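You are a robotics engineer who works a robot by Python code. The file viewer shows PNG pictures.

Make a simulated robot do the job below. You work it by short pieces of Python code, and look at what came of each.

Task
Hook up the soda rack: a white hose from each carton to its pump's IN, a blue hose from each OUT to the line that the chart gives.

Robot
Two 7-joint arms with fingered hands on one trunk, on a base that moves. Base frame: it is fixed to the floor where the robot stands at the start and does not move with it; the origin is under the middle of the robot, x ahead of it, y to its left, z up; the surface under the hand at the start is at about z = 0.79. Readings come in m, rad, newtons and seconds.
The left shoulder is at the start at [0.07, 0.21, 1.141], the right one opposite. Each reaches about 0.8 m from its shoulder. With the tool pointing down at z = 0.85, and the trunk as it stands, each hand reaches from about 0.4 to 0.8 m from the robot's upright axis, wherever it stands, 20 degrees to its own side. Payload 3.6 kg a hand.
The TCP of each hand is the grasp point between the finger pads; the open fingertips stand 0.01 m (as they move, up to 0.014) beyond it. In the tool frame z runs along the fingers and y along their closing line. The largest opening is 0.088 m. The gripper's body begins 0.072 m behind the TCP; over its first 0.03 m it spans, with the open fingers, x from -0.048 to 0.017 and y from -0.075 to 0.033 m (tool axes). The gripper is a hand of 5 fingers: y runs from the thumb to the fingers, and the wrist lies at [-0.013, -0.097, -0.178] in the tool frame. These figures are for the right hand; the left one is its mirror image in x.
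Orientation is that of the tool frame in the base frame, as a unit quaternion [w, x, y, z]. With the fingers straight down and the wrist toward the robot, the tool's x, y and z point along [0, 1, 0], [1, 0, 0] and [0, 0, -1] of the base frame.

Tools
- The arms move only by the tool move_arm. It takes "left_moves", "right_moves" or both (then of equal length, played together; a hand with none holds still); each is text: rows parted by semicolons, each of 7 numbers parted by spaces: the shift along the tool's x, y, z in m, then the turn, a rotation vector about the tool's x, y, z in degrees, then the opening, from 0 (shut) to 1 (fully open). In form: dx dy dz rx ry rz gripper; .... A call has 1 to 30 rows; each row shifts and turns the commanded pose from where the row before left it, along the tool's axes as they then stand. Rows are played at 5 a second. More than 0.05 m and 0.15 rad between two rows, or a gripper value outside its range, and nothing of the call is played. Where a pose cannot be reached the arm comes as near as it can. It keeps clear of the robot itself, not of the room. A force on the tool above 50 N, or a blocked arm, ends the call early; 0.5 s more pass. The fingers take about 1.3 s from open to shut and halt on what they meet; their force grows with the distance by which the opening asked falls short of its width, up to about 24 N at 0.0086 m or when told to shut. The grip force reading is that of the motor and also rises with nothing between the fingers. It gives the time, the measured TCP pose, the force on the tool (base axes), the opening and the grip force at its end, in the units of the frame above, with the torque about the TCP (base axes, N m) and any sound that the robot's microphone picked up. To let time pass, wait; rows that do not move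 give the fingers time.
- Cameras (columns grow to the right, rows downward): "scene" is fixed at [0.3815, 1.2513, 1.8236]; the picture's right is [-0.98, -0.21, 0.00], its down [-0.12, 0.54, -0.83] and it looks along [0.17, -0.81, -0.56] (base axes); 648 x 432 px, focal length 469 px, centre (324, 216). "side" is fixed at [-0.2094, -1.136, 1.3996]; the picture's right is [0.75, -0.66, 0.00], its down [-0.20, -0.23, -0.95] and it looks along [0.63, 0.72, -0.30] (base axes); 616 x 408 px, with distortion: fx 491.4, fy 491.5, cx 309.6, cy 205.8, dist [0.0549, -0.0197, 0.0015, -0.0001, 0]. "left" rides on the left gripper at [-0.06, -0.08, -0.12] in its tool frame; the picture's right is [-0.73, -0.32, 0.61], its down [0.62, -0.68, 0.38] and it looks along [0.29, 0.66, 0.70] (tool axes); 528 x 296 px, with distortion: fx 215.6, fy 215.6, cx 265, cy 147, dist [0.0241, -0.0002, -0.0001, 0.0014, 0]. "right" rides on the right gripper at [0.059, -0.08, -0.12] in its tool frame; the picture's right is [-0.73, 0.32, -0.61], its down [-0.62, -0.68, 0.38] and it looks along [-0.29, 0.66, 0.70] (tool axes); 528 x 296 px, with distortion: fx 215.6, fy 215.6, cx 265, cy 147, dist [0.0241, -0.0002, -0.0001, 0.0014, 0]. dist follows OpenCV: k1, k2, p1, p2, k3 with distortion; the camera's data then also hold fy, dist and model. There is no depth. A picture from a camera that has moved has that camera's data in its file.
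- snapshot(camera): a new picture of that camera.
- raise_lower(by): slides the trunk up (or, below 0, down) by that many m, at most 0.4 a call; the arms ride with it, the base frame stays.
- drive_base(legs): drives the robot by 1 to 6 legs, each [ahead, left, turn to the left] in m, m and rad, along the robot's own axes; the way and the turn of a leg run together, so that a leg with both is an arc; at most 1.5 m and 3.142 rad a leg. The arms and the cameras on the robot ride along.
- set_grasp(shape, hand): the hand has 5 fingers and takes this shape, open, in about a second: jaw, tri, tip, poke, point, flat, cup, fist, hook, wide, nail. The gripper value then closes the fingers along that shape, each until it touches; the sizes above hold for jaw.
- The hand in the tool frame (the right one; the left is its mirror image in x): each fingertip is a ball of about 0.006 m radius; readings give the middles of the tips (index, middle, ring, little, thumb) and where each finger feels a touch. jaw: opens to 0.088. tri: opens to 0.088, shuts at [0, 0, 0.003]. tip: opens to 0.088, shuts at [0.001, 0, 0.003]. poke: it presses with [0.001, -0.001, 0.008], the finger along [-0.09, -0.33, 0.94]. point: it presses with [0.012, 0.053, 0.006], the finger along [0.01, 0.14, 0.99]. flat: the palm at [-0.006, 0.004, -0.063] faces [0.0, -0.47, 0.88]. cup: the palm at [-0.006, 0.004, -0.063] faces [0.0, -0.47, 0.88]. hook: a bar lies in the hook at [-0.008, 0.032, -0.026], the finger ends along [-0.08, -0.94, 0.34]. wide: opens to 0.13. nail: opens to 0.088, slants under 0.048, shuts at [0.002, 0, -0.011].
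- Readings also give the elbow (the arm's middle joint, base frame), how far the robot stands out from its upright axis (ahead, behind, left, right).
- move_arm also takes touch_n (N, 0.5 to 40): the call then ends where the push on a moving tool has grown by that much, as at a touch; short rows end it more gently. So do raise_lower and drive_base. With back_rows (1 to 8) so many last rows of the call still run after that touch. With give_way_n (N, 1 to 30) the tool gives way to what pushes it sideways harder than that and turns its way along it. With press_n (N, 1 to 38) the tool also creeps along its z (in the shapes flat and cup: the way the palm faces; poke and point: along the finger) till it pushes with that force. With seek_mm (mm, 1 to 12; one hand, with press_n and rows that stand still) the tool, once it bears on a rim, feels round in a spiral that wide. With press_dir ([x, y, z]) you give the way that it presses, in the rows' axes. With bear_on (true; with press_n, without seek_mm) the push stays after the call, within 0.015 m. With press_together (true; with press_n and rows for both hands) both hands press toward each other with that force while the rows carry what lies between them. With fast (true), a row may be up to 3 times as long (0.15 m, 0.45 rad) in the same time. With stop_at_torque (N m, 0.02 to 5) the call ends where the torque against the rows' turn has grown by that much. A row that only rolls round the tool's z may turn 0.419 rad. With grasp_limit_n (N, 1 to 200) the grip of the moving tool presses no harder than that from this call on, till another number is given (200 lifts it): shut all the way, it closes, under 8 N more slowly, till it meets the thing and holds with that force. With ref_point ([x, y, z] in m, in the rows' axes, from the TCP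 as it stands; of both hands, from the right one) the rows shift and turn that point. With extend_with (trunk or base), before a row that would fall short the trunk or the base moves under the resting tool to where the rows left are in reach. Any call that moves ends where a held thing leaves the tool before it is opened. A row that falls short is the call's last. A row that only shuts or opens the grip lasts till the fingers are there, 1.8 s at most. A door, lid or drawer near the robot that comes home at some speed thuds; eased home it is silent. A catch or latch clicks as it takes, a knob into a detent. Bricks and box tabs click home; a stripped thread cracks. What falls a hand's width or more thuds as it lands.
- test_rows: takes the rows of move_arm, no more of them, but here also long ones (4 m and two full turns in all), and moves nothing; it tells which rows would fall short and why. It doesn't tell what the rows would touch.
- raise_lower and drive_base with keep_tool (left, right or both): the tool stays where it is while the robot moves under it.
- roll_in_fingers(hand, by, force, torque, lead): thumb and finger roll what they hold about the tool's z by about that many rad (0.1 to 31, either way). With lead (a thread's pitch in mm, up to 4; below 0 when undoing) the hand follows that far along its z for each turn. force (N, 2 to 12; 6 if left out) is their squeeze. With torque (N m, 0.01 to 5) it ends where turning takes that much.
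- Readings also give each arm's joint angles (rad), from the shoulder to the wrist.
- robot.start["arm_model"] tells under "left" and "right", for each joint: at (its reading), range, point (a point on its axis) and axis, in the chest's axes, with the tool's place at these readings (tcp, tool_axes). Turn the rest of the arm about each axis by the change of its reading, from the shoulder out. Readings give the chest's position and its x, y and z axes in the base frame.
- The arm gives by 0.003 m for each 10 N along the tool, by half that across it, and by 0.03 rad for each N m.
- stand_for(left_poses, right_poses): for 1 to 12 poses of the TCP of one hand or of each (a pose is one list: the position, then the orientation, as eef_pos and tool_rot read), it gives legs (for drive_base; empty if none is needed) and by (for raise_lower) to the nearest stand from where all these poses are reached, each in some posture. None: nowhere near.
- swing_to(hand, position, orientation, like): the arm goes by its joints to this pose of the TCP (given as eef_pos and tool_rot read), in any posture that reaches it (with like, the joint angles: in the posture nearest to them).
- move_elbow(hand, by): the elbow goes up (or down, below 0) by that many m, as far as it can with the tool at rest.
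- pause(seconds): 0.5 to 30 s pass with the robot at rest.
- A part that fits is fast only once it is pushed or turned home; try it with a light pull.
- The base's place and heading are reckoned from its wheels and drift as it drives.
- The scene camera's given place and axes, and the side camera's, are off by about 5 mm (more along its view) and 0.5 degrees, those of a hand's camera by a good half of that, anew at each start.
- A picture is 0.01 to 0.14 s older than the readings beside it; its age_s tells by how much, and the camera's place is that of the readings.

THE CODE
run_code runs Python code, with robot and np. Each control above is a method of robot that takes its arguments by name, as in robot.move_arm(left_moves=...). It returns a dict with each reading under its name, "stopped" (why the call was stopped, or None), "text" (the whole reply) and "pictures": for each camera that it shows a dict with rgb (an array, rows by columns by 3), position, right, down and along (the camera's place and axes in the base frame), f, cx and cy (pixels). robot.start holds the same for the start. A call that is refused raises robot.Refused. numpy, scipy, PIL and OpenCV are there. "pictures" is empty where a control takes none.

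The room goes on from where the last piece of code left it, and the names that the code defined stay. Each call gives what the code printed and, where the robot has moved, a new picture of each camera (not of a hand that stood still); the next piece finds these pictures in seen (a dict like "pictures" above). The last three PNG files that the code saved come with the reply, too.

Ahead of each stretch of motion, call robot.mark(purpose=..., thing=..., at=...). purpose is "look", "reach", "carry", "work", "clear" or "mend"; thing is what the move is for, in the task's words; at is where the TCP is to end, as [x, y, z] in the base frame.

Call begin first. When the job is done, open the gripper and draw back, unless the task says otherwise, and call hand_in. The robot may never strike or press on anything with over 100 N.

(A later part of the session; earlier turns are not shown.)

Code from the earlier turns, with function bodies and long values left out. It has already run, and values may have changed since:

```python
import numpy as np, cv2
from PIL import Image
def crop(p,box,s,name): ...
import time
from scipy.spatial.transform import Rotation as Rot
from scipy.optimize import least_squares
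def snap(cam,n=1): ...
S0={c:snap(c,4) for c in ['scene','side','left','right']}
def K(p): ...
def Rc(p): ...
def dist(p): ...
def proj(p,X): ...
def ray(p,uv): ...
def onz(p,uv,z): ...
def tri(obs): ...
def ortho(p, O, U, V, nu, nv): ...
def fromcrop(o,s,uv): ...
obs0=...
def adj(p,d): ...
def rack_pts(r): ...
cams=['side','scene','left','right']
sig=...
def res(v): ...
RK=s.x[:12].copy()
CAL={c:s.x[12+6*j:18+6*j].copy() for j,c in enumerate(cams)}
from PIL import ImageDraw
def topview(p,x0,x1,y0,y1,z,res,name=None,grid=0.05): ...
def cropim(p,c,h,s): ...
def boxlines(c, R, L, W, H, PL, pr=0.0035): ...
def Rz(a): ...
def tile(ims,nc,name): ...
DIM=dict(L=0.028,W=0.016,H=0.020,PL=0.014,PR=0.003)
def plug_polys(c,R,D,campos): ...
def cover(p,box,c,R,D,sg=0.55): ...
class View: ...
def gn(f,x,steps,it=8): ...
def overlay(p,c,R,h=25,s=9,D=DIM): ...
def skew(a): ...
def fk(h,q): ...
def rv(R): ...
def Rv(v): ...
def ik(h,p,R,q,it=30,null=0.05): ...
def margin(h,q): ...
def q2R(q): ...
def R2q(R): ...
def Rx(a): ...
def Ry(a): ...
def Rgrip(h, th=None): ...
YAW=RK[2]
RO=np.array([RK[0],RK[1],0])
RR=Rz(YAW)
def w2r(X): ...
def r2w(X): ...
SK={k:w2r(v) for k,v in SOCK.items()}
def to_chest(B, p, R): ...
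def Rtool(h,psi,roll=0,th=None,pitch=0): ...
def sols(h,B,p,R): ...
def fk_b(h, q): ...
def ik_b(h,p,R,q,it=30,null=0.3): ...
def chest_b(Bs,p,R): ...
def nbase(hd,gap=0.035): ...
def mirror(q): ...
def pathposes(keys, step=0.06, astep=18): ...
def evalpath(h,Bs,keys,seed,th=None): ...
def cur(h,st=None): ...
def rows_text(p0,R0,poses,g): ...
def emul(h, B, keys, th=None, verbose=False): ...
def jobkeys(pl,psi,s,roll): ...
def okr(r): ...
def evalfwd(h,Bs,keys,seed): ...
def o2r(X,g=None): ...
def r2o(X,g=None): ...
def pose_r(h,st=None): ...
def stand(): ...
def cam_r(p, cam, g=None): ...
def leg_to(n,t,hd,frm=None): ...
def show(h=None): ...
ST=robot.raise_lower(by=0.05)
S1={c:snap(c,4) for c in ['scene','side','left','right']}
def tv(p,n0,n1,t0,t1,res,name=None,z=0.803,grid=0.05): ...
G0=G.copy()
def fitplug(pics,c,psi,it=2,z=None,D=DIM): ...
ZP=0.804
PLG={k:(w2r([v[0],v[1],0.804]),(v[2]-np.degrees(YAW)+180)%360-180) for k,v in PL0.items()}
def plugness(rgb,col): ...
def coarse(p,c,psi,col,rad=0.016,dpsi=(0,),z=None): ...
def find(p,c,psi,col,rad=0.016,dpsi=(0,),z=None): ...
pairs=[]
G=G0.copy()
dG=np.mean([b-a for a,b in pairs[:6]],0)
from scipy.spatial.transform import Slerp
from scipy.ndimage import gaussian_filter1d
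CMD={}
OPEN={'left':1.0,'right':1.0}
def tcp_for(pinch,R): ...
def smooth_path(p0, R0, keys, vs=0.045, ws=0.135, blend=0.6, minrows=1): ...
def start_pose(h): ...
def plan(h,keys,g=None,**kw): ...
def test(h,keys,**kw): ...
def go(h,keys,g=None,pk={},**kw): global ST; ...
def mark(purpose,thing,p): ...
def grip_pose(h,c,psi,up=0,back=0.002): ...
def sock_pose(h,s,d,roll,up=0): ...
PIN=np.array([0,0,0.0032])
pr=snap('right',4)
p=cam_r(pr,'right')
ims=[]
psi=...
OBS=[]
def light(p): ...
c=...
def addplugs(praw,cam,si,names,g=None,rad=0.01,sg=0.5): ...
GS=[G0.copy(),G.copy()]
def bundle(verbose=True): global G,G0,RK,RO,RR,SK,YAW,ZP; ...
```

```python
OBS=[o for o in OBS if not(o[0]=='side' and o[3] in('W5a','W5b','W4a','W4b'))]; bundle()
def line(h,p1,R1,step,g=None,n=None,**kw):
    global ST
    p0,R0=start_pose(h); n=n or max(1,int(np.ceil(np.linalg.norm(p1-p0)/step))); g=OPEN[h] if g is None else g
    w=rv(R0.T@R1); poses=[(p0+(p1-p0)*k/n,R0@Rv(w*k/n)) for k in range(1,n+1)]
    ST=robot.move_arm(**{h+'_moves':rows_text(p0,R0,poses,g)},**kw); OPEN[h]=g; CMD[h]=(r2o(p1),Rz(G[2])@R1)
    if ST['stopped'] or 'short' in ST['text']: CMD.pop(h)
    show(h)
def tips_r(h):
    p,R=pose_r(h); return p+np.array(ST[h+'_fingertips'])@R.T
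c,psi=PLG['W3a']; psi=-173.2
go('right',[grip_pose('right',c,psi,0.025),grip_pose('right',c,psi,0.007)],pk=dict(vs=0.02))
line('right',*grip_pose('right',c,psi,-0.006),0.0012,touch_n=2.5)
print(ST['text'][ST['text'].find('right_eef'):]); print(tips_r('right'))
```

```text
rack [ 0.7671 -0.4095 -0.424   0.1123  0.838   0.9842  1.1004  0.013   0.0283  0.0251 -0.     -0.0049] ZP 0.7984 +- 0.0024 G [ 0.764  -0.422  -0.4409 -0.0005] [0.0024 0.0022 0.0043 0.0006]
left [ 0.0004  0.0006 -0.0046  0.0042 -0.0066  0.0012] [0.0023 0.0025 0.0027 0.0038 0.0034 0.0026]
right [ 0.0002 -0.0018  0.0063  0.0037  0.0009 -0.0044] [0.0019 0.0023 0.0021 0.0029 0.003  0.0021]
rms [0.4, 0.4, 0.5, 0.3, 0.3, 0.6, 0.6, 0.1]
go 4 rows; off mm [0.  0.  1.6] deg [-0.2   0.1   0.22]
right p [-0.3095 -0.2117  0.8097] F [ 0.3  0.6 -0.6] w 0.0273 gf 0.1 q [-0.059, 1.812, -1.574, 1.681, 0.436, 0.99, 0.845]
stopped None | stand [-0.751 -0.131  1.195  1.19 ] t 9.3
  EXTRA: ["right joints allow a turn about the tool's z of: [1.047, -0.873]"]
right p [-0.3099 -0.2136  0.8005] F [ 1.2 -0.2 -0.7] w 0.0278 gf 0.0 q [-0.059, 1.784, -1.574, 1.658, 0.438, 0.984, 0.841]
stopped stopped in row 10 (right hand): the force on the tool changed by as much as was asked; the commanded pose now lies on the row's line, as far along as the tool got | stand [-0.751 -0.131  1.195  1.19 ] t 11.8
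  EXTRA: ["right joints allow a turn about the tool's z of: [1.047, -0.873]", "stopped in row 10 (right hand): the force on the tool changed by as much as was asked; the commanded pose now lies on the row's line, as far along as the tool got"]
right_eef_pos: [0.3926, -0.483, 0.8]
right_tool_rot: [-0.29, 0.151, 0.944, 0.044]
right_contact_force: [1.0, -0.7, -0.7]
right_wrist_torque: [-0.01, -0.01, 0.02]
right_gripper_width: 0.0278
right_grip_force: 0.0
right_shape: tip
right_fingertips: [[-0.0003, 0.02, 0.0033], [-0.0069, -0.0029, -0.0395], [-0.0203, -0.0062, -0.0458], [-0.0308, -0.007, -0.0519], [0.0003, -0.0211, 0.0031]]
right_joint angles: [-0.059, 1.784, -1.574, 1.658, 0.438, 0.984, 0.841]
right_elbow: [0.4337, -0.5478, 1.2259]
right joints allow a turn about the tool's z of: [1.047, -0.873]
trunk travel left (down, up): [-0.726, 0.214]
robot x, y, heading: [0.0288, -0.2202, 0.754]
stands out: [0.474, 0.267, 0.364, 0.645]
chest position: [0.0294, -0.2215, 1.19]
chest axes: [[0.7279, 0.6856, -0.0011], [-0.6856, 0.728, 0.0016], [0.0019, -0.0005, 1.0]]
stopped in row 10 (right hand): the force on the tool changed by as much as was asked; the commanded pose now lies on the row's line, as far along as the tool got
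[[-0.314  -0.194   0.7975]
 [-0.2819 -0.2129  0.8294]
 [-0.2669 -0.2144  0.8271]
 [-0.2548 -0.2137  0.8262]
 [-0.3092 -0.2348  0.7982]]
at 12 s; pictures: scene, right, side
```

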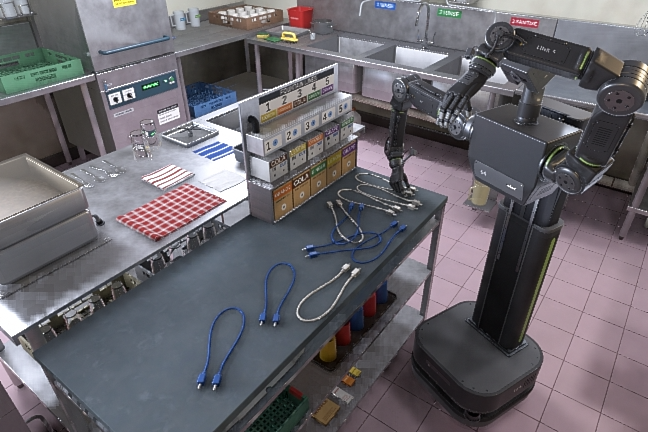

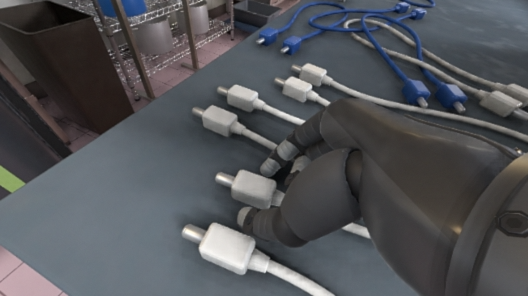

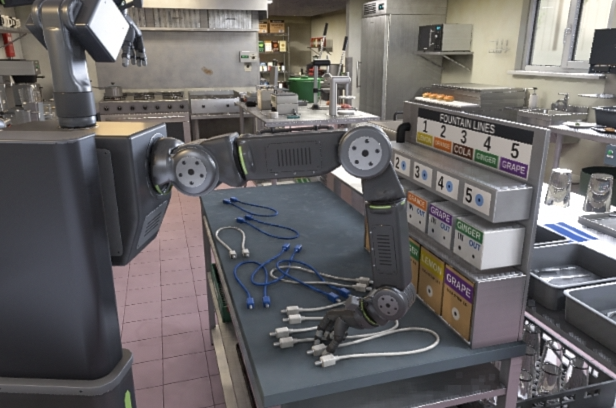

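```python
pr=snap('right',4); S3={'right':pr}
addplugs(pr,'right',1,['W3b','W3a','W2b','W2a','W1a','W1b','B3a','B3b','B1a','B1b'],rad=0.005); bundle()
def bigview(p,h,plug=None,pts=(),s=9,box=(195,135,325,245)):
    i=Image.fromarray(p['rgb']).crop(box); i=i.resize((i.width*s,i.height*s),Image.BICUBIC); d=ImageDraw.Draw(i); o=np.array(box[:2])
    T=lambda X:(proj(p,X)-o+0.5)*s-0.5
    for X in tips_r(h)[[0,4]]:
        u=T(X)[0]; r=0.006*p['f']/((X-p['position'])@p['along'])*s; d.ellipse([u[0]-r,u[1]-r,u[0]+r,u[1]+r],outline=(0,255,0))
    if plug is not None:
        for a,b in boxlines(plug[0],plug[1],DIM['L'],DIM['W'],DIM['H'],DIM['PL'],DIM['PR']):
            uv=T([a,b]); d.line([tuple(uv[0]),tuple(uv[1])],fill=(255,0,0))
    for X in pts:
        u=T(X)[0]; d.line([u[0]-8,u[1],u[0]+8,u[1]],fill=(255,0,255)); d.line([u[0],u[1]-8,u[0],u[1]+8],fill=(255,0,255))
    return i
p=cam_r(pr,'right'); c,psi,e,s=find(p,*PLG['W3a'],'W',0.004); print(c,psi,e,tips_r('right')[[0,4]].mean(0))
bigview(p,'right',(c,Rz(np.radians(psi)))).save('a.png')
```

```text
rack [ 0.7669 -0.4085 -0.424   0.1123  0.8374  0.9833  1.0992  0.0133  0.0288  0.0251 -0.0002 -0.0052] ZP 0.7985 +- 0.0021 G [ 0.7624 -0.4213 -0.4423 -0.0005] [0.0022 0.0021 0.0036 0.0005]
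left [ 0.0005  0.0009 -0.004   0.0048 -0.0063  0.0006] [0.0022 0.0024 0.0026 0.0038 0.0033 0.0025]
right [ 0.0006 -0.0022  0.0066  0.0035  0.0044 -0.0051] [0.0017 0.0022 0.0017 0.0022 0.0027 0.0021]
rms [0.4, 0.4, 0.5, 0.5, 0.3, 0.6, 0.5, 1.1, 0.5]
[-0.3135 -0.2125  0.7985] -174.16573652299138 17.21544915470467 [-0.3096 -0.2148  0.7978]
at 12 s; pictures: a.png
```

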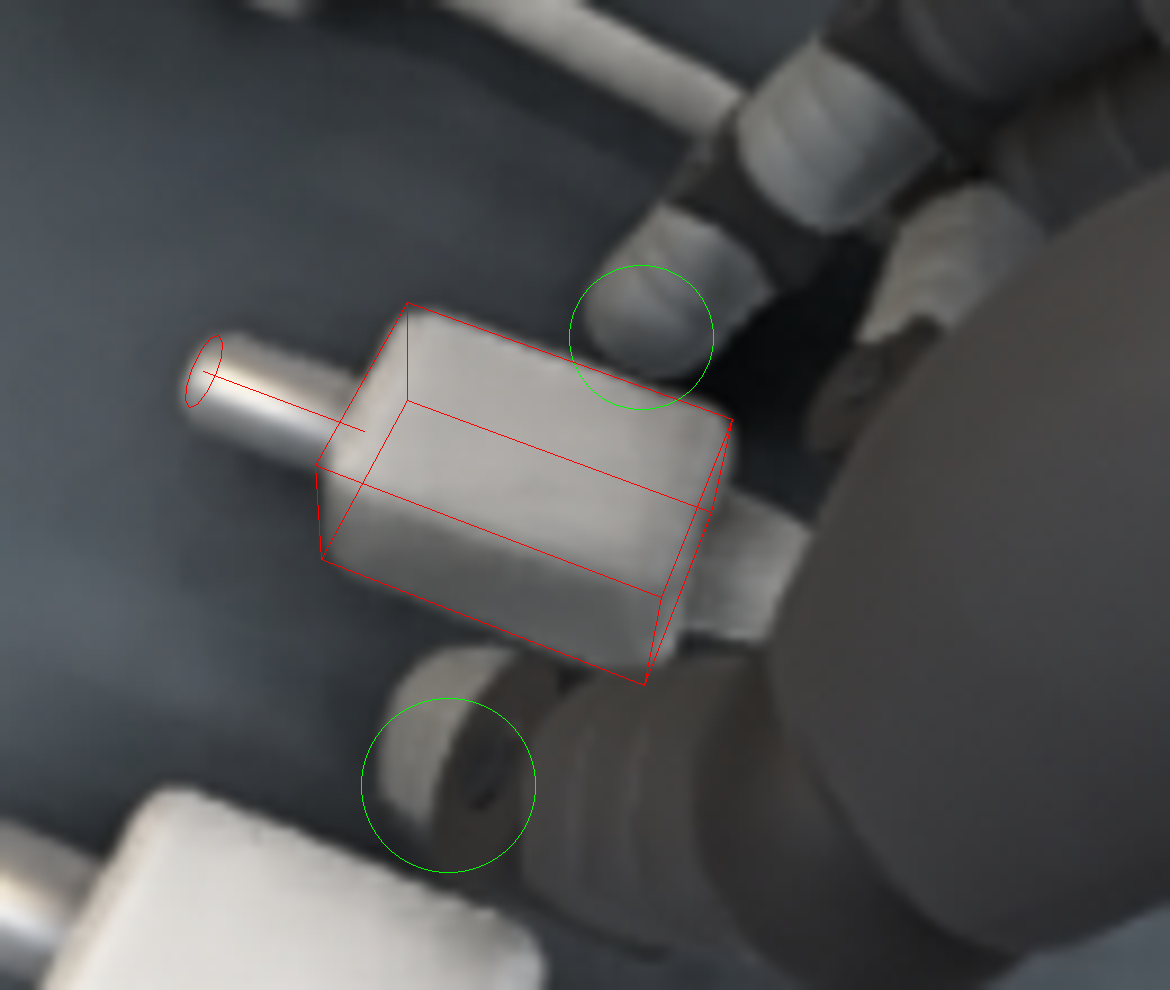

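```python
p0,R0=pose_r('right')
line('right',p0+[-0.0012,0.0005,0.0008],R0,0.01,g=0.0,n=2)
print(ST['right_fingertips'],[l for l in ST['text'].split('\n') if 'touch' in l])
pr=snap('right',4); S4={'right':pr}
p=cam_r(pr,'right'); c,psi,e,s=find(p,*PLG['W3a'],'W',0.004); print(c,psi,e,tips_r('right')[[0,4]].mean(0))
bigview(p,'right',(c,Rz(np.radians(psi)))).save('a.png')
```

```text
right p [-0.3093 -0.2129  0.8008] F [ 0.3 -0.7  0. ] w 0.01 gf 23.9 q [-0.059, 1.787, -1.574, 1.665, 0.44, 0.981, 0.838]
stopped None | stand [-0.749 -0.132  1.196  1.19 ] t 13.6
  EXTRA: ["right joints allow a turn about the tool's z of: [1.047, -0.873]"]
[[-0.0002, 0.0127, 0.0037], [-0.0064, -0.0033, -0.0472], [-0.0214, -0.0067, -0.0527], [-0.0302, -0.0067, -0.0568], [0.0, -0.0105, 0.0028]] ['right_touch: [[-0.0001, 0.0088, 0.0036], -, -, -, [0.0, -0.0079, 0.0021]]']
[-0.3161 -0.2088  0.7985] -171.2702571358805 25.29961902124119 [-0.3111 -0.2121  0.798 ]
at 14 s; pictures: scene, right, side, a.png
```

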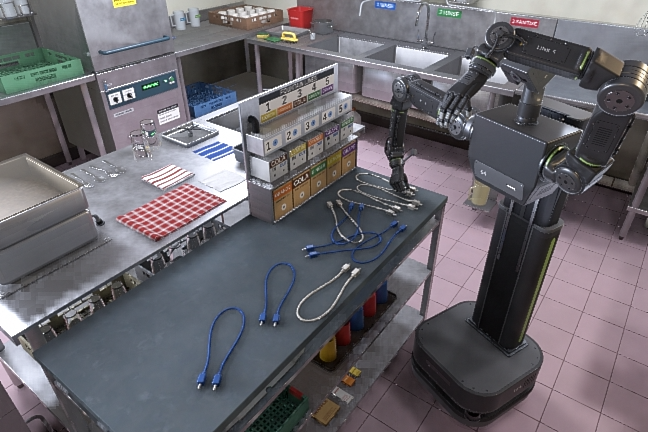

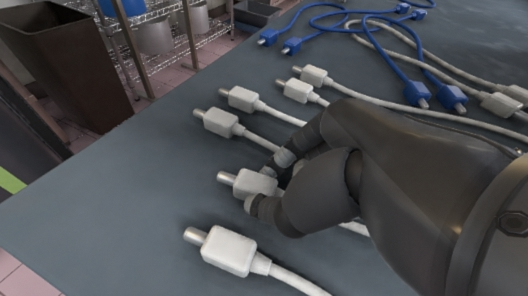

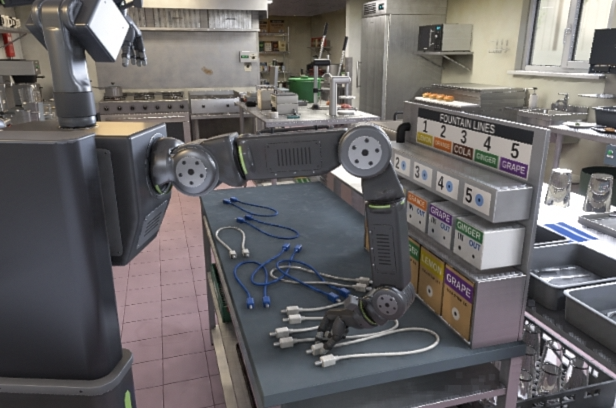

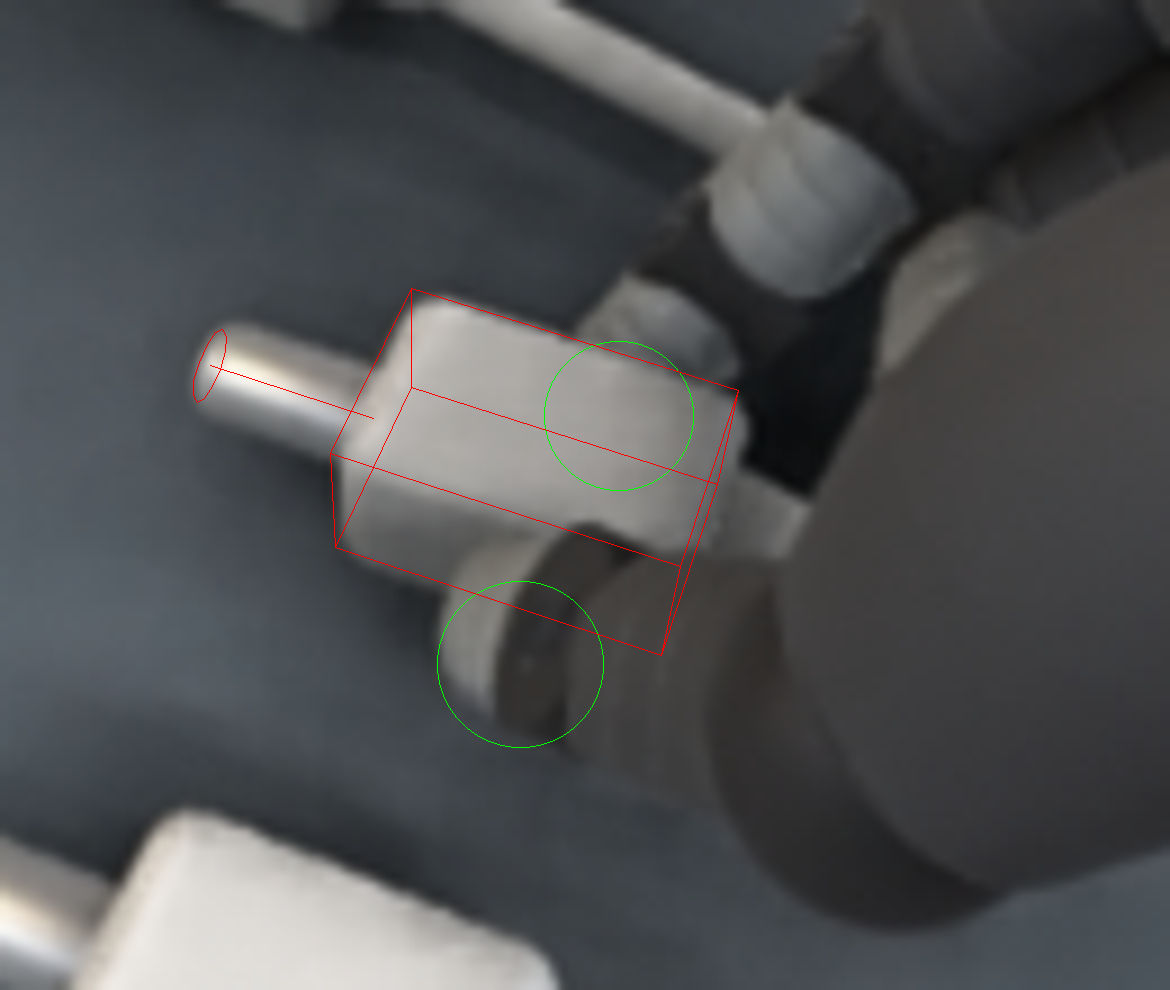

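```python
import re
def touches(h):
    l=[l for l in ST['text'].split('\n') if l.startswith(h+'_touch')]
    return np.array([eval(m) for m in re.findall(r'\[[-0-9., e]+\]',l[0])]) if l else None
XOBS=[]  # (camera, picture, point in the wheel frame, uv, 2x2 weight)
def add_held(praw,h,c,psi):
    p=cam_r(praw,h); uv=proj(p,c)[0]; pt,R=pose_r(h); ym=0.5*(touches(h)[:,1].mean()+np.array(ST[h+'_fingertips'])[[0,4],1].mean())
    X=c-R[:,1]*((c-pt)@R[:,1]-ym); a=proj(p,c+Rz(np.radians(psi))@[0.005,0,0])[0]-uv; a/=np.linalg.norm(a)
    XOBS.append((h,light(praw),r2o(X),uv,np.array([[-a[1],a[0]],[0,0]])/0.7))
add_held(pr,'right',c,psi)
pt=np.array([0.3926,-0.483,0.8]);R=q2R([-0.29,0.151,0.944,0.044])
XOBS.append(('right',light(S3['right']),pt+R@[-0.0003,0.02,0.0033],fromcrop((195,135),9,(650,312)),np.eye(2)/1.0))
XOBS.append(('right',light(S3['right']),pt+R@[0.0003,-0.0211,0.0031],fromcrop((195,135),9,(462,738)),np.eye(2)/2.0))
def bundle(verbose=True):
    global RK,RO,YAW,RR,SK,G,ZP,G0
    pn=sorted({o[3] for o in OBS if o[3] not in SK}); ns=len(GS)
    groups={}
    for o in OBS: groups.setdefault((o[0],o[1],tuple(o[2]['position']),tuple(o[2]['along'])),[]).append(o)
    gl=[(g[0][0],g[0][1],g[0][2],[o[3] for o in g],np.array([o[4] for o in g]),np.array([o[5] for o in g])) for g in groups.values()]
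    def unpack(v):
        rk=v[:12];cal={c:v[12+6*j:18+6*j] for j,c in enumerate(cams)};zp=v[36];gs=[np.r_[rk[:3],0]]+[v[37+4*i:41+4*i] for i in range(ns-1)]
        pl=v[37+4*(ns-1):].reshape(-1,2); D=rack_pts(np.r_[0,0,0,rk[3:]]); D.update({k:np.r_[pl[i],zp] for i,k in enumerate(pn)}); return rk,cal,zp,gs,D
    def f(v,each=False):
        rk,cal,zp,gs,D=unpack(v);out=[]
        for cam,si,p,ks,uv,sg in gl:
            out.append(((proj(adj(p,cal[cam]),r2o([D[k] for k in ks],gs[si]))-uv)/sg[:,None]).ravel())
        if each: return out
        out+=[W@(proj(adj(p,cal[cam]),X)[0]-uv) for cam,p,X,uv,W in XOBS]+[np.array([(zp-0.798)/0.0007])]
        out+=[cal[c]/np.array(sig[c]) for c in cams]+[np.array([g[3]/0.0005 for g in gs[1:]])]+[(gs[i][:3]-GS[i][:3])/0.05 for i in range(1,ns)]
        return np.concatenate(out)
    v0=np.r_[RK,np.concatenate([CAL[c] for c in cams]),ZP,np.concatenate(GS[1:]),np.concatenate([PLG[k][0][:2] for k in pn])]
    s=least_squares(f,v0,x_scale=0.01,loss='soft_l1',f_scale=1.5,max_nfev=25); rk,cal,zp,gs,D=unpack(s.x)
    RK=rk.copy();RO=np.r_[rk[:2],0];YAW=rk[2];RR=Rz(YAW);CAL.update(cal);ZP=zp;GS[:]=[g.copy() for g in gs];G=GS[-1].copy();G0=GS[0].copy()
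    SK={k:D[k] for k in SK}
    for k in pn: PLG[k]=(D[k],PLG[k][1])
    if verbose:
        sd=np.sqrt(np.diag(np.linalg.pinv(s.jac.T@s.jac)))
        print('rack',rk,'ZP',round(zp,4),'G',G,sd[33+4*(ns-1):37+4*(ns-1)])
        for j,c in enumerate(cams[2:]): print(c,cal[c],sd[24+6*j:30+6*j])
        print('rms',[round(float(np.sqrt(np.mean(r**2))),1) for r in f(s.x,True)][-12:])
bundle()
HELD={}  # plug centre and axes in the tool frame
def set_held(h,c,Rp):
    pt,R=pose_r(h); HELD[h]=(R.T@(c-pt),R.T@Rp); print('held',HELD[h][0],'turn from nominal',np.degrees(rv(Rgrip(h)@HELD[h][1])).round(1))
def held_r(h):
    pt,R=pose_r(h); return pt+R@HELD[h][0],R@HELD[h][1]
def plug_pose(h,c,psi,roll,pitch=0):
    Rp=Rz(np.radians(psi))@Ry(np.radians(pitch))@Rx(np.radians(roll)*(1 if h=='right' else -1)); R=Rp@HELD[h][1].T
    return np.array(c,float)-R@HELD[h][0],R
def at_sock(h,s,d,roll,off=(0,0)): return plug_pose(h,SK[s]+[-DIM['L']/2-d,off[0],off[1]],0,roll)
p=cam_r(pr,'right'); c,psi,e,s=find(p,*PLG['W3a'],'W',0.004); set_held('right',c,Rz(np.radians(psi)))
keys=[plug_pose('right',c+[0,0.005,0.06],180,0),plug_pose('right',[-0.22,-0.13,0.90],95,15),plug_pose('right',[-0.10,-0.205,0.865],15,35),at_sock('right','C5',0.034,35)]
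print(test('right',keys+[at_sock('right','C5',-0.003,35)]))
mark('carry','white hose',at_sock('right','C5',0,35)[0])
go('right',keys,pk=dict(vs=0.035,ws=0.125))
```

```text
rack [ 0.7637 -0.4089 -0.4236  0.1123  0.8367  0.9826  1.0984  0.0134  0.029   0.0251 -0.0001 -0.005 ] ZP 0.7979 G [ 0.7614 -0.4238 -0.4406 -0.0006] [0.0014 0.0012 0.0031 0.0005]
left [ 0.0013  0.0017 -0.0056  0.0067 -0.0078  0.0001] [0.0021 0.0025 0.0022 0.0036 0.0033 0.0023]
right [-0.0004  0.0006  0.0054  0.0032  0.0046 -0.0045] [0.0007 0.0007 0.001  0.0021 0.0026 0.0019]
rms [0.4, 0.4, 0.5, 0.5, 0.3, 0.6, 0.5, 1.2, 0.5]
held [0.0034 0.002  0.006 ] turn from nominal [-0.3  0.1  1.4]
every row is in reach
go 29 rows; off mm [-1.1 -2.3  0.8] deg [ 0.5  -0.03 -0.27]
right p [-0.0547 -0.2269  0.8411] F [-0.8  0.1 -0.1] w 0.0101 gf 23.7 q [-0.508, 2.073, -1.141, 1.817, 2.876, 0.281, 2.084]
stopped None | stand [-0.75  -0.128  1.195  1.189] t 20.0
  EXTRA: ["right joints allow a turn about the tool's z of: [1.745, -0.349]"]
at 20 s; pictures: scene, right, side
```

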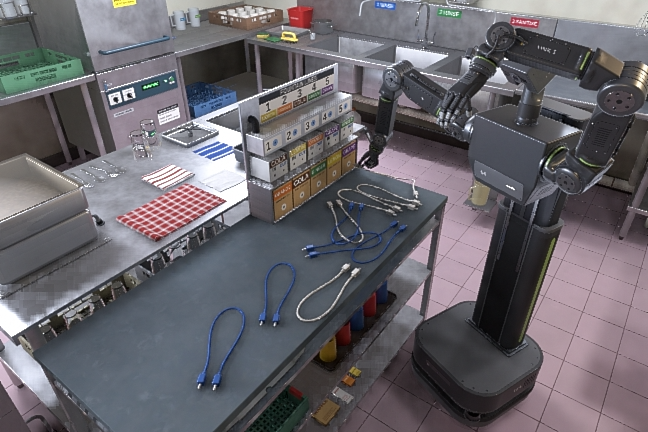

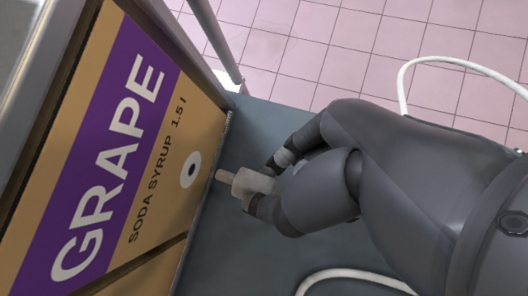

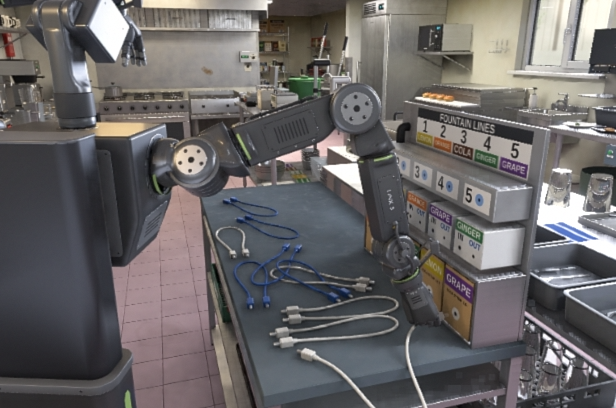

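```python
pr=snap('right',4); S5={'right':pr,'side':snap('side',4),'scene':snap('scene',4)}
p=cam_r(pr,'right')
bigview(p,'right',held_r('right'),[SK['C5']],box=(165,130,305,230)).save('a.png')
crop(S5['side'],(250,250,490,408),5,'b.png'); crop(S5['scene'],(320,130,460,230),8,'c.png')
```

```text
at 26 s; pictures: a.png, b.png, c.png
```

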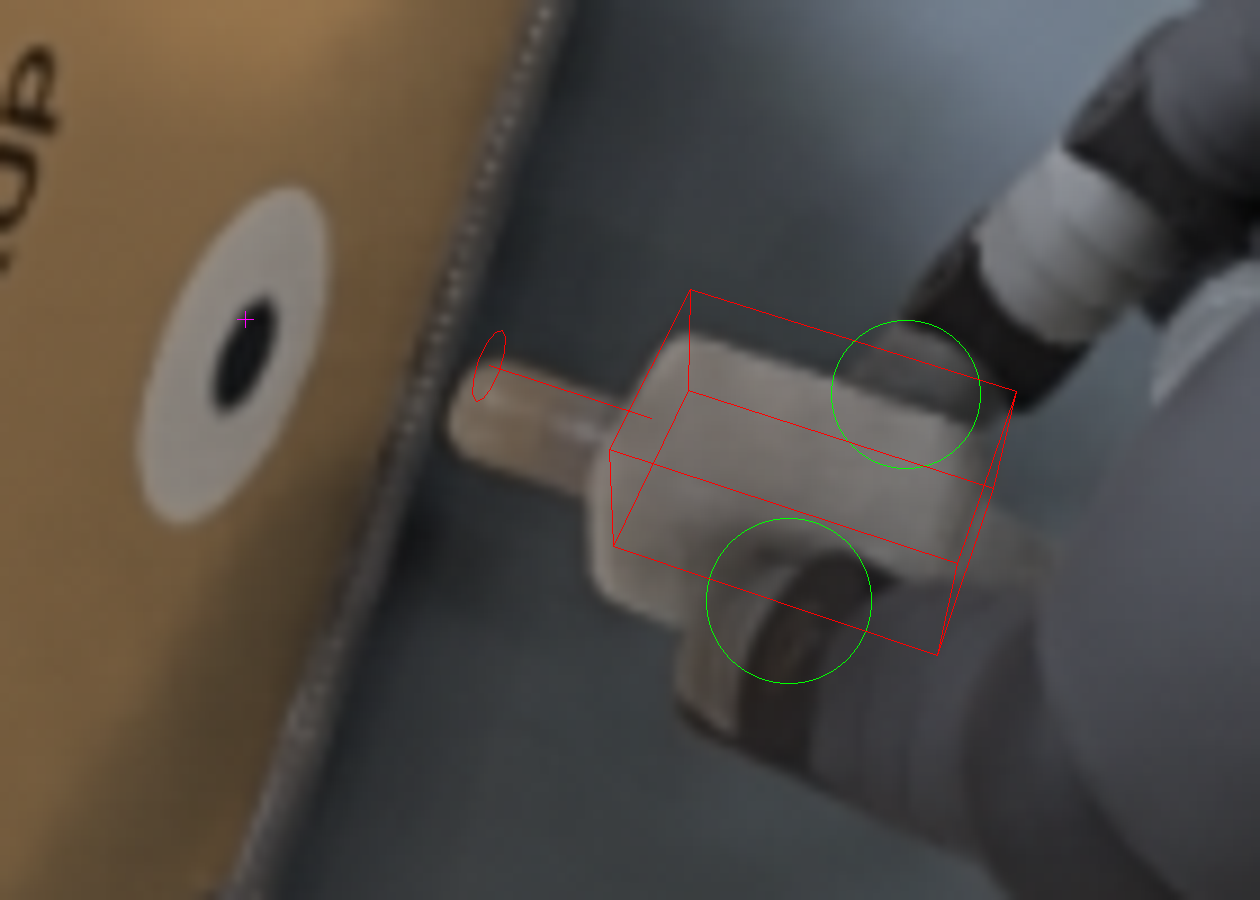

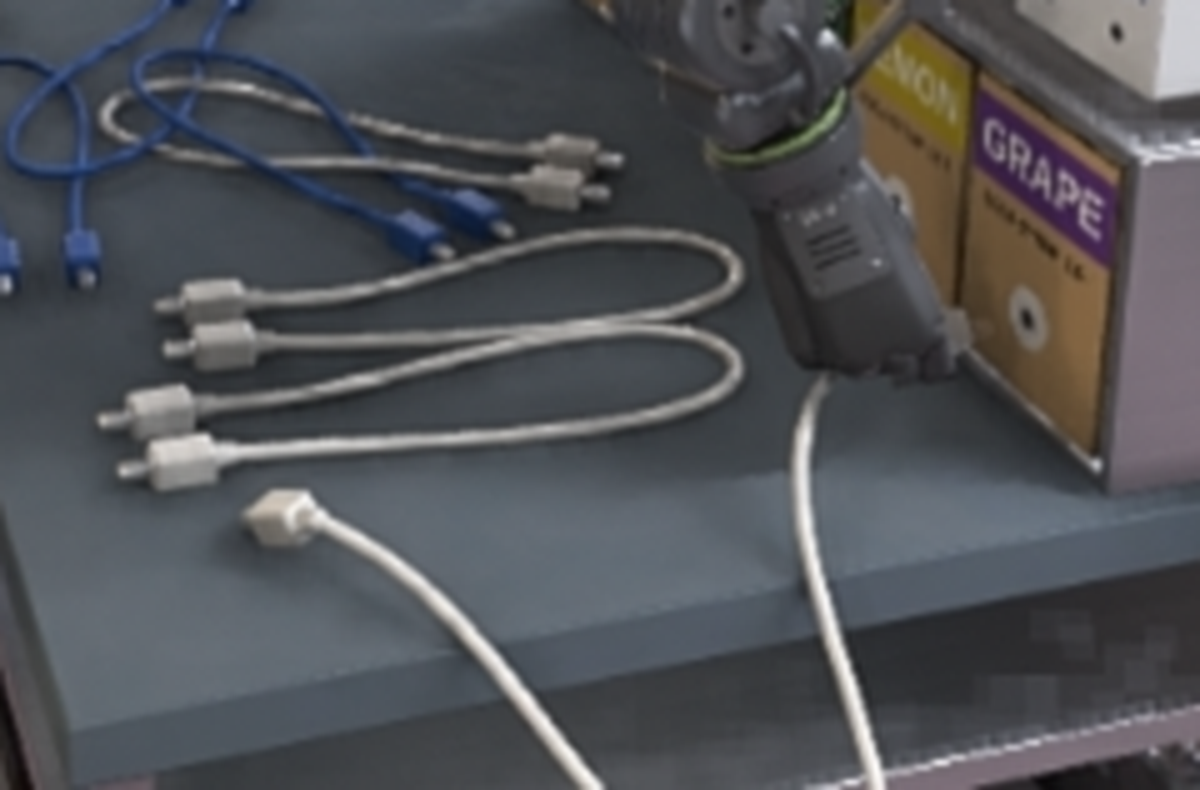

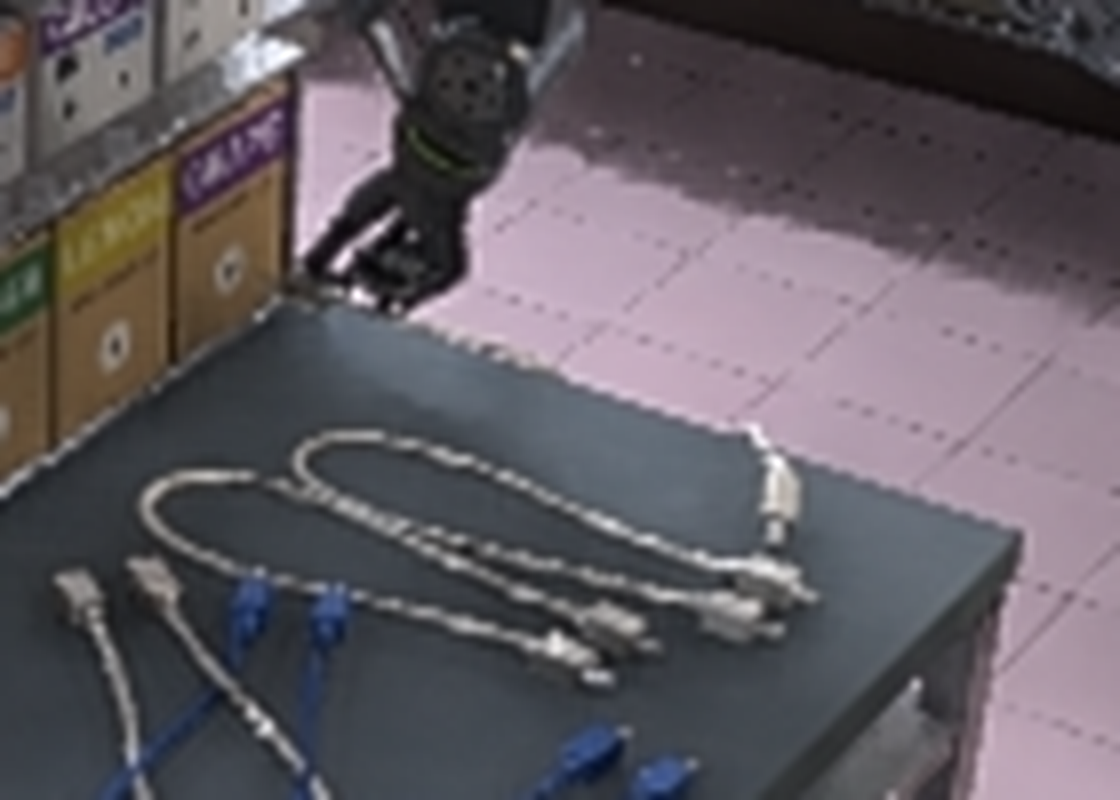

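```python
MOUNT={}
for h in('left','right'):
    pt,R=cur(h,robot.start); p=robot.start['pictures'][h]; MOUNT[h]=(R.T@(p['position']-pt),R.T@Rc(p).T)
print(MOUNT['right'])
def sync(h,praw):
    # bring the kept reading up to the picture's time
    R=Rc(praw).T@MOUNT[h][1].T; ST[h+'_eef_pos']=(praw['position']-R@MOUNT[h][0]).tolist(); ST[h+'_tool_rot']=R2q(R)
def look(h,n=3):
    praw=snap(h,n); sync(h,praw); return praw
def dots(praw,cam,names,rad=0.006,g=None):
    # hole centres, found in a flat view of the rack's face
    p=cam_r(praw,cam,g);out={};res=0.00025;Hh,Ww=praw['rgb'].shape[:2]
    for k in names:
        X=SK[k]; d=X-p['position']
        if d@p['along']<0.03 or d[0]<0.02: continue
        uv=proj(p,X)[0]
        if not(6<uv[0]<Ww-6 and 6<uv[1]<Hh-6): continue
        m=int((rad+0.009)/res); im=ortho(p,X+[0,m*res,m*res],[0,-res,0],[0,0,-res],2*m+1,2*m+1).astype(np.float32).max(-1)
        L=np.log(im+8); yy,xx=np.mgrid[-32:33,-32:33]; r=np.hypot(xx,yy)*res
        A=(r<0.0028).astype(np.float32);Bm=((r>0.0048)&(r<0.008)).astype(np.float32)
        mb=cv2.filter2D(L,-1,Bm/Bm.sum()); sd=np.sqrt(np.maximum(cv2.filter2D(L*L,-1,Bm/Bm.sum())-mb**2,0))
        sc=mb-cv2.filter2D(L,-1,A/A.sum())-2.5*sd; yy,xx=np.mgrid[-m:m+1,-m:m+1]; sc[np.hypot(xx,yy)*res>rad]=-9
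        j,i=np.unravel_index(sc.argmax(),sc.shape); s=sc.max()
        if s<0.25: continue
        cx,cy=i-m,j-m
        for it in range(3):
            r=np.hypot(xx-cx,yy-cy)*res; bg=np.median(im[(r>0.0055)&(r<0.008)]); lo=np.median(im[r<0.002]); w=np.clip((bg-im)/(bg-lo)*1.4-0.25,0,1)*(r<0.0058); cx,cy=(w*xx).sum()/w.sum(),(w*yy).sum()/w.sum()
        out[k]=(proj(p,X+[0,-cx*res,-cy*res])[0],np.array([-cx*res,-cy*res]),s)
    return out
def adddots(praw,cam,names=None,rad=0.006,sg=0.4,si=None):
    D=dots(praw,cam,names or list(SK),rad)
    for k,(uv,o,s) in D.items(): OBS.append((cam,len(GS)-1 if si is None else si,light(praw),k,uv,sg))
    print({k:((v[1]*1000).round(1).tolist(),round(float(v[2]),1)) for k,v in D.items()}); return D
pr=look('right'); print(pose_r('right')[0],start_pose('right')[0])
adddots(pr,'right',['C5','C4']); bundle()
p=cam_r(pr,'right'); print('plug-socket',held_r('right')[0]-SK['C5'])
bigview(p,'right',held_r('right'),[SK['C5']],box=(165,130,305,230)).save('a.png')
```

```text
(array([ 0.0594, -0.0777, -0.1196]), array([[-0.7252, -0.6249, -0.2892],
       [ 0.3243, -0.6805,  0.657 ],
       [-0.6074,  0.3827,  0.6962]]))
[-0.0544 -0.2232  0.8423] [-0.0536 -0.2246  0.8404]
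{'C5': ([2.9, -2.2], 1.2)}
rack [ 0.7638 -0.4079 -0.423   0.1121  0.8367  0.9824  1.0981  0.0133  0.0288  0.025  -0.0002 -0.0051] ZP 0.7979 G [ 0.7611 -0.4218 -0.439  -0.0006] [0.0008 0.0006 0.003  0.0005]
left [ 0.0018  0.0013 -0.0045  0.0073 -0.0072  0.    ] [0.0021 0.0024 0.0021 0.0035 0.0032 0.0022]
right [-0.0001  0.0001  0.0057  0.0027  0.0063 -0.0035] [0.0006 0.0006 0.001  0.0021 0.0024 0.0018]
rms [0.4, 0.4, 0.5, 0.5, 0.3, 0.7, 0.6, 1.1, 0.5, 0.3]
plug-socket [-0.0475 -0.0006  0.0019]
at 30 s; pictures: a.png
```

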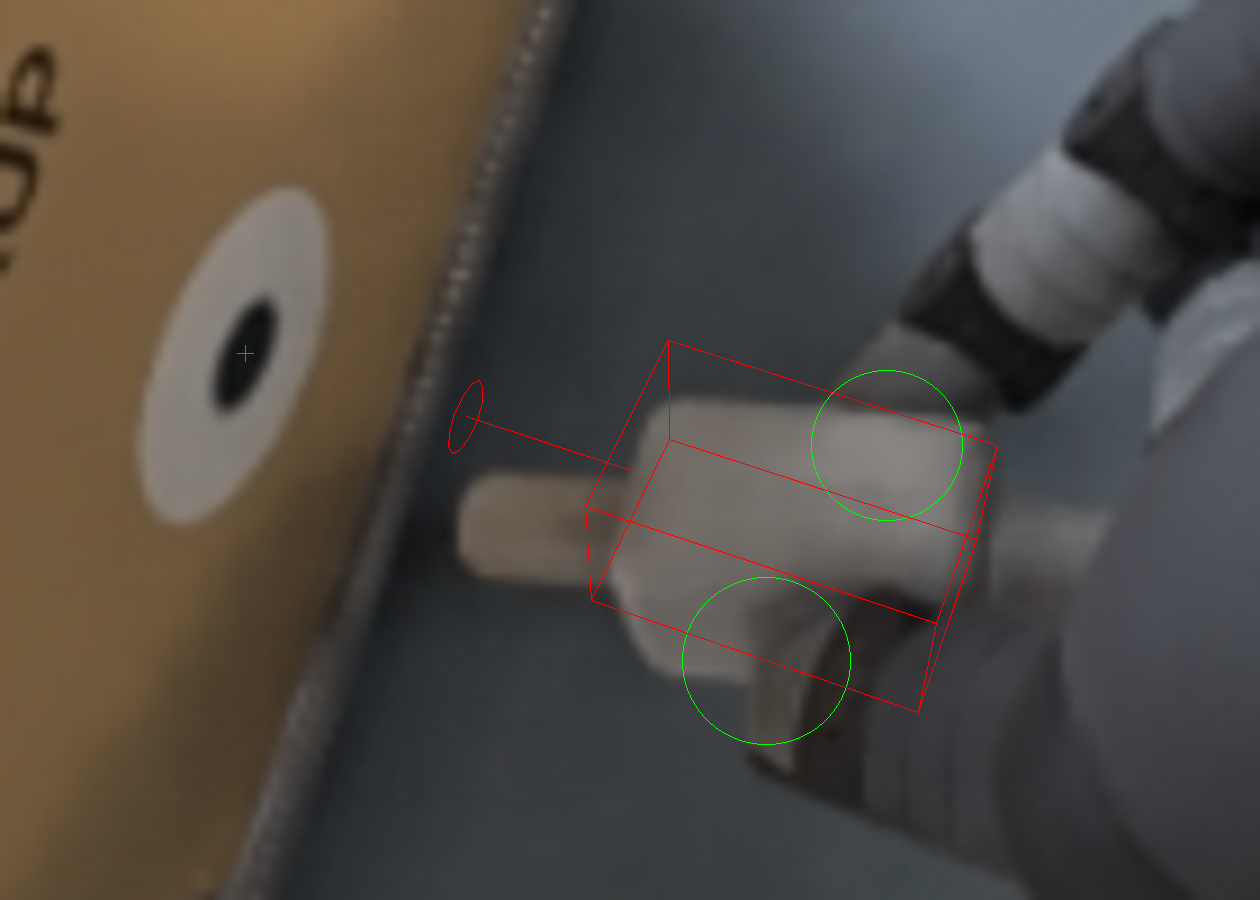

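```python
mark('mend','white hose',pose_r('right')[0])
line('right',*start_pose('right'),0.01,g=0.0,n=2,grasp_limit_n=10)
print(ST['right_fingertips'],touches('right'))
ims=[]
for i in range(2):
    pr=look('right',1); ims.append(bigview(cam_r(pr,'right'),'right',held_r('right'),[SK['C5']],s=6,box=(175,130,305,230))); time.sleep(0.7)
tile(ims,2,'a.png')
```

```text
right p [-0.0537 -0.2283  0.8412] F [-0.2 -0.4 -0.3] w 0.0069 gf 10.7 q [-0.51, 2.073, -1.14, 1.817, 2.878, 0.281, 2.082]
stopped None | stand [-0.749 -0.129  1.193  1.189] t 30.9
  EXTRA: ["right joints allow a turn about the tool's z of: [1.745, -0.349]"]
[[0.0124, 0.0072, 0.0029], [-0.0076, -0.0028, -0.0499], [-0.0218, -0.0035, -0.0544], [-0.0303, -0.0045, -0.06], [-0.007, -0.0078, 0.0007]] [[ 0.01    0.0045  0.0033]
 [-0.0027 -0.0057  0.001 ]]
at 32 s; pictures: scene, side, a.png
```

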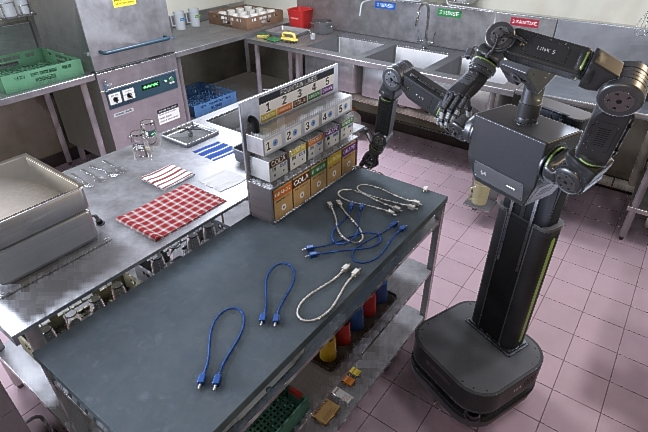

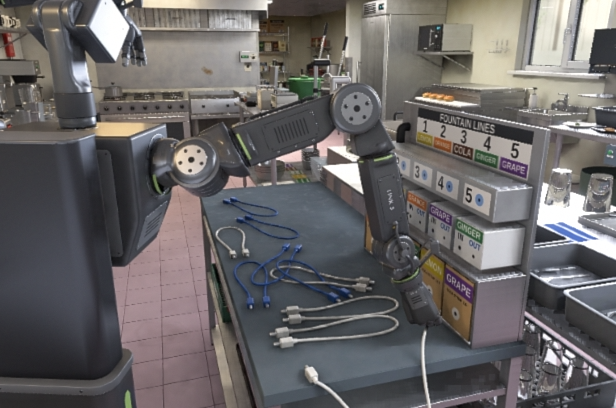

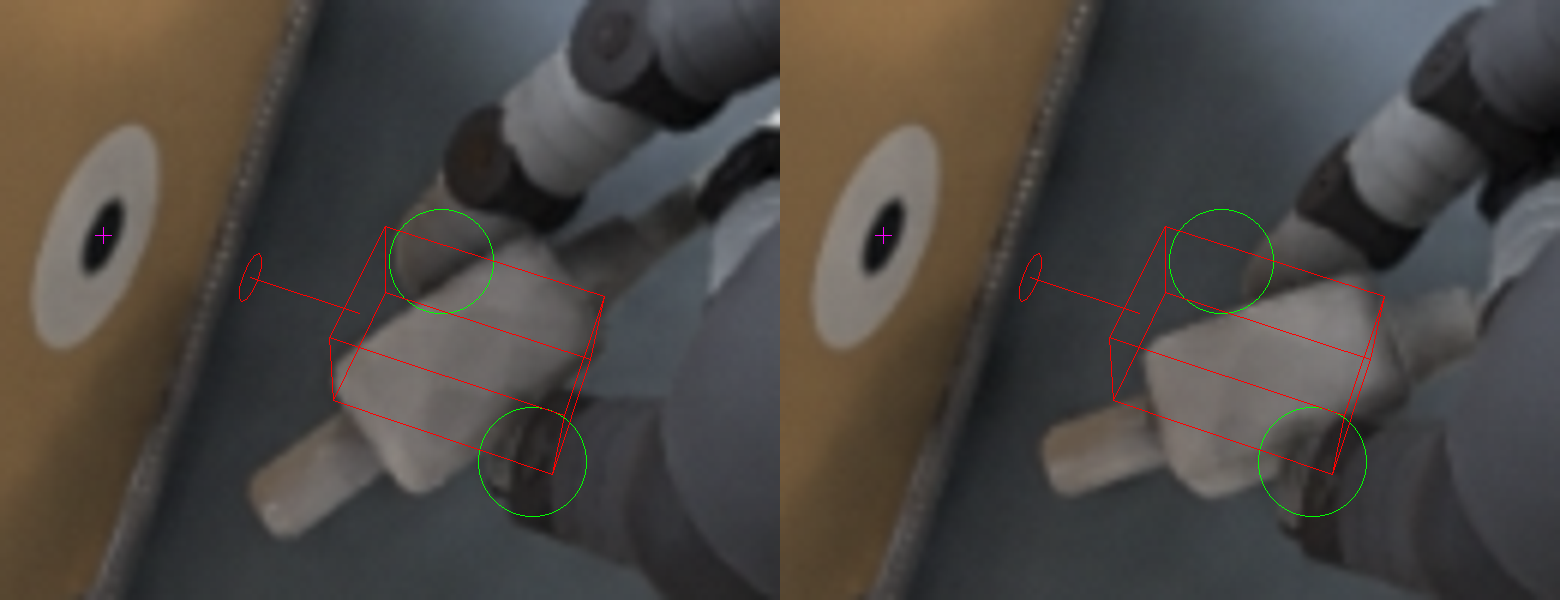

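```python
pr=look('right',1); a=bigview(cam_r(pr,'right'),'right',held_r('right'),[SK['C5']],s=6,box=(175,130,305,230))
ps=snap('side',1); b=Image.fromarray(ps['rgb']).crop((250,270,490,408)).resize((960,552),Image.BICUBIC)
tile([a,b],2,'a.png')
```

```text
at 33 s; pictures: a.png
```

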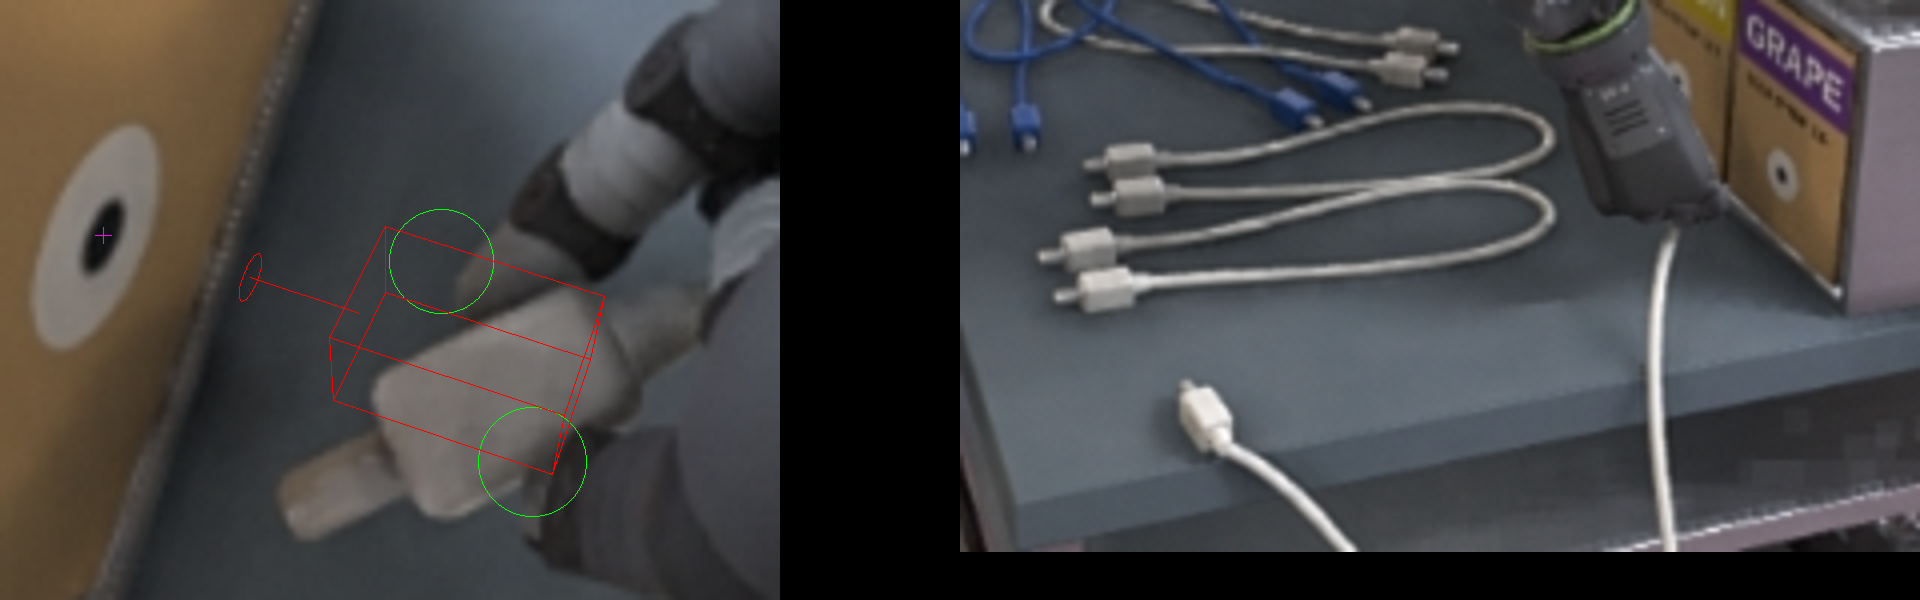

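```python
keys=[(np.array([-0.085,-0.17,0.885]),Rtool('right',8,28)),(np.array([-0.11,-0.06,0.94]),Rtool('right',20,15)),(np.array([-0.12,0.03,0.97]),Rtool('right',25,10))]
print(test('right',keys))
mark('mend','white hose',keys[-1][0])
go('right',keys,pk=dict(vs=0.025))
print(ST['right_fingertips'],touches('right'))
pr=look('right',1); a=bigview(cam_r(pr,'right'),'right',None,[],s=6,box=(175,130,305,230))
ps=snap('side',1); b=Image.fromarray(ps['rgb']).crop((250,230,490,408)).resize((960,712),Image.BICUBIC)
tile([a,b],2,'a.png')
```

```text
right hand would fall short: row 4, 5, 6, 7, 8 (row 4: joint 2, 5 at its end (1 is at the shoulder); short by 0.038 m and 0.087 rad; another posture of the arm reaches the last pose; with extend_with the robot looks for a place from which the rows are in reach)
go 13 rows; off mm [  28.1 -171.8  -69.8] deg [ 13.93   4.59 -13.67]
right p [-0.0919 -0.1418  0.9002] F [-0.3  0.2 -0.5] w 0.0056 gf 9.7 q [-0.874, 2.559, -0.941, 2.128, 2.88, 0.41, 2.25]
stopped None | stand [-0.749 -0.129  1.193  1.188] t 34.6
  EXTRA: ['right hand out of reach, approached as far as the arm can: row 6 (row 6: joint 2, 5 at its end (1 is at the shoulder); short by 0.025 m and 0.052 rad)', "right joints allow a turn about the tool's z of: [1.571, 0.0]"]
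[[0.0043, 0.0072, 0.0033], [-0.0076, -0.0028, -0.0499], [-0.0218, -0.0035, -0.0544], [-0.0303, -0.0045, -0.06], [-0.0134, -0.0089, -0.0001]] [[ 0.001   0.0058  0.0038]
 [-0.0106 -0.0077  0.0005]]
at 35 s; pictures: scene, right, side, a.png
```

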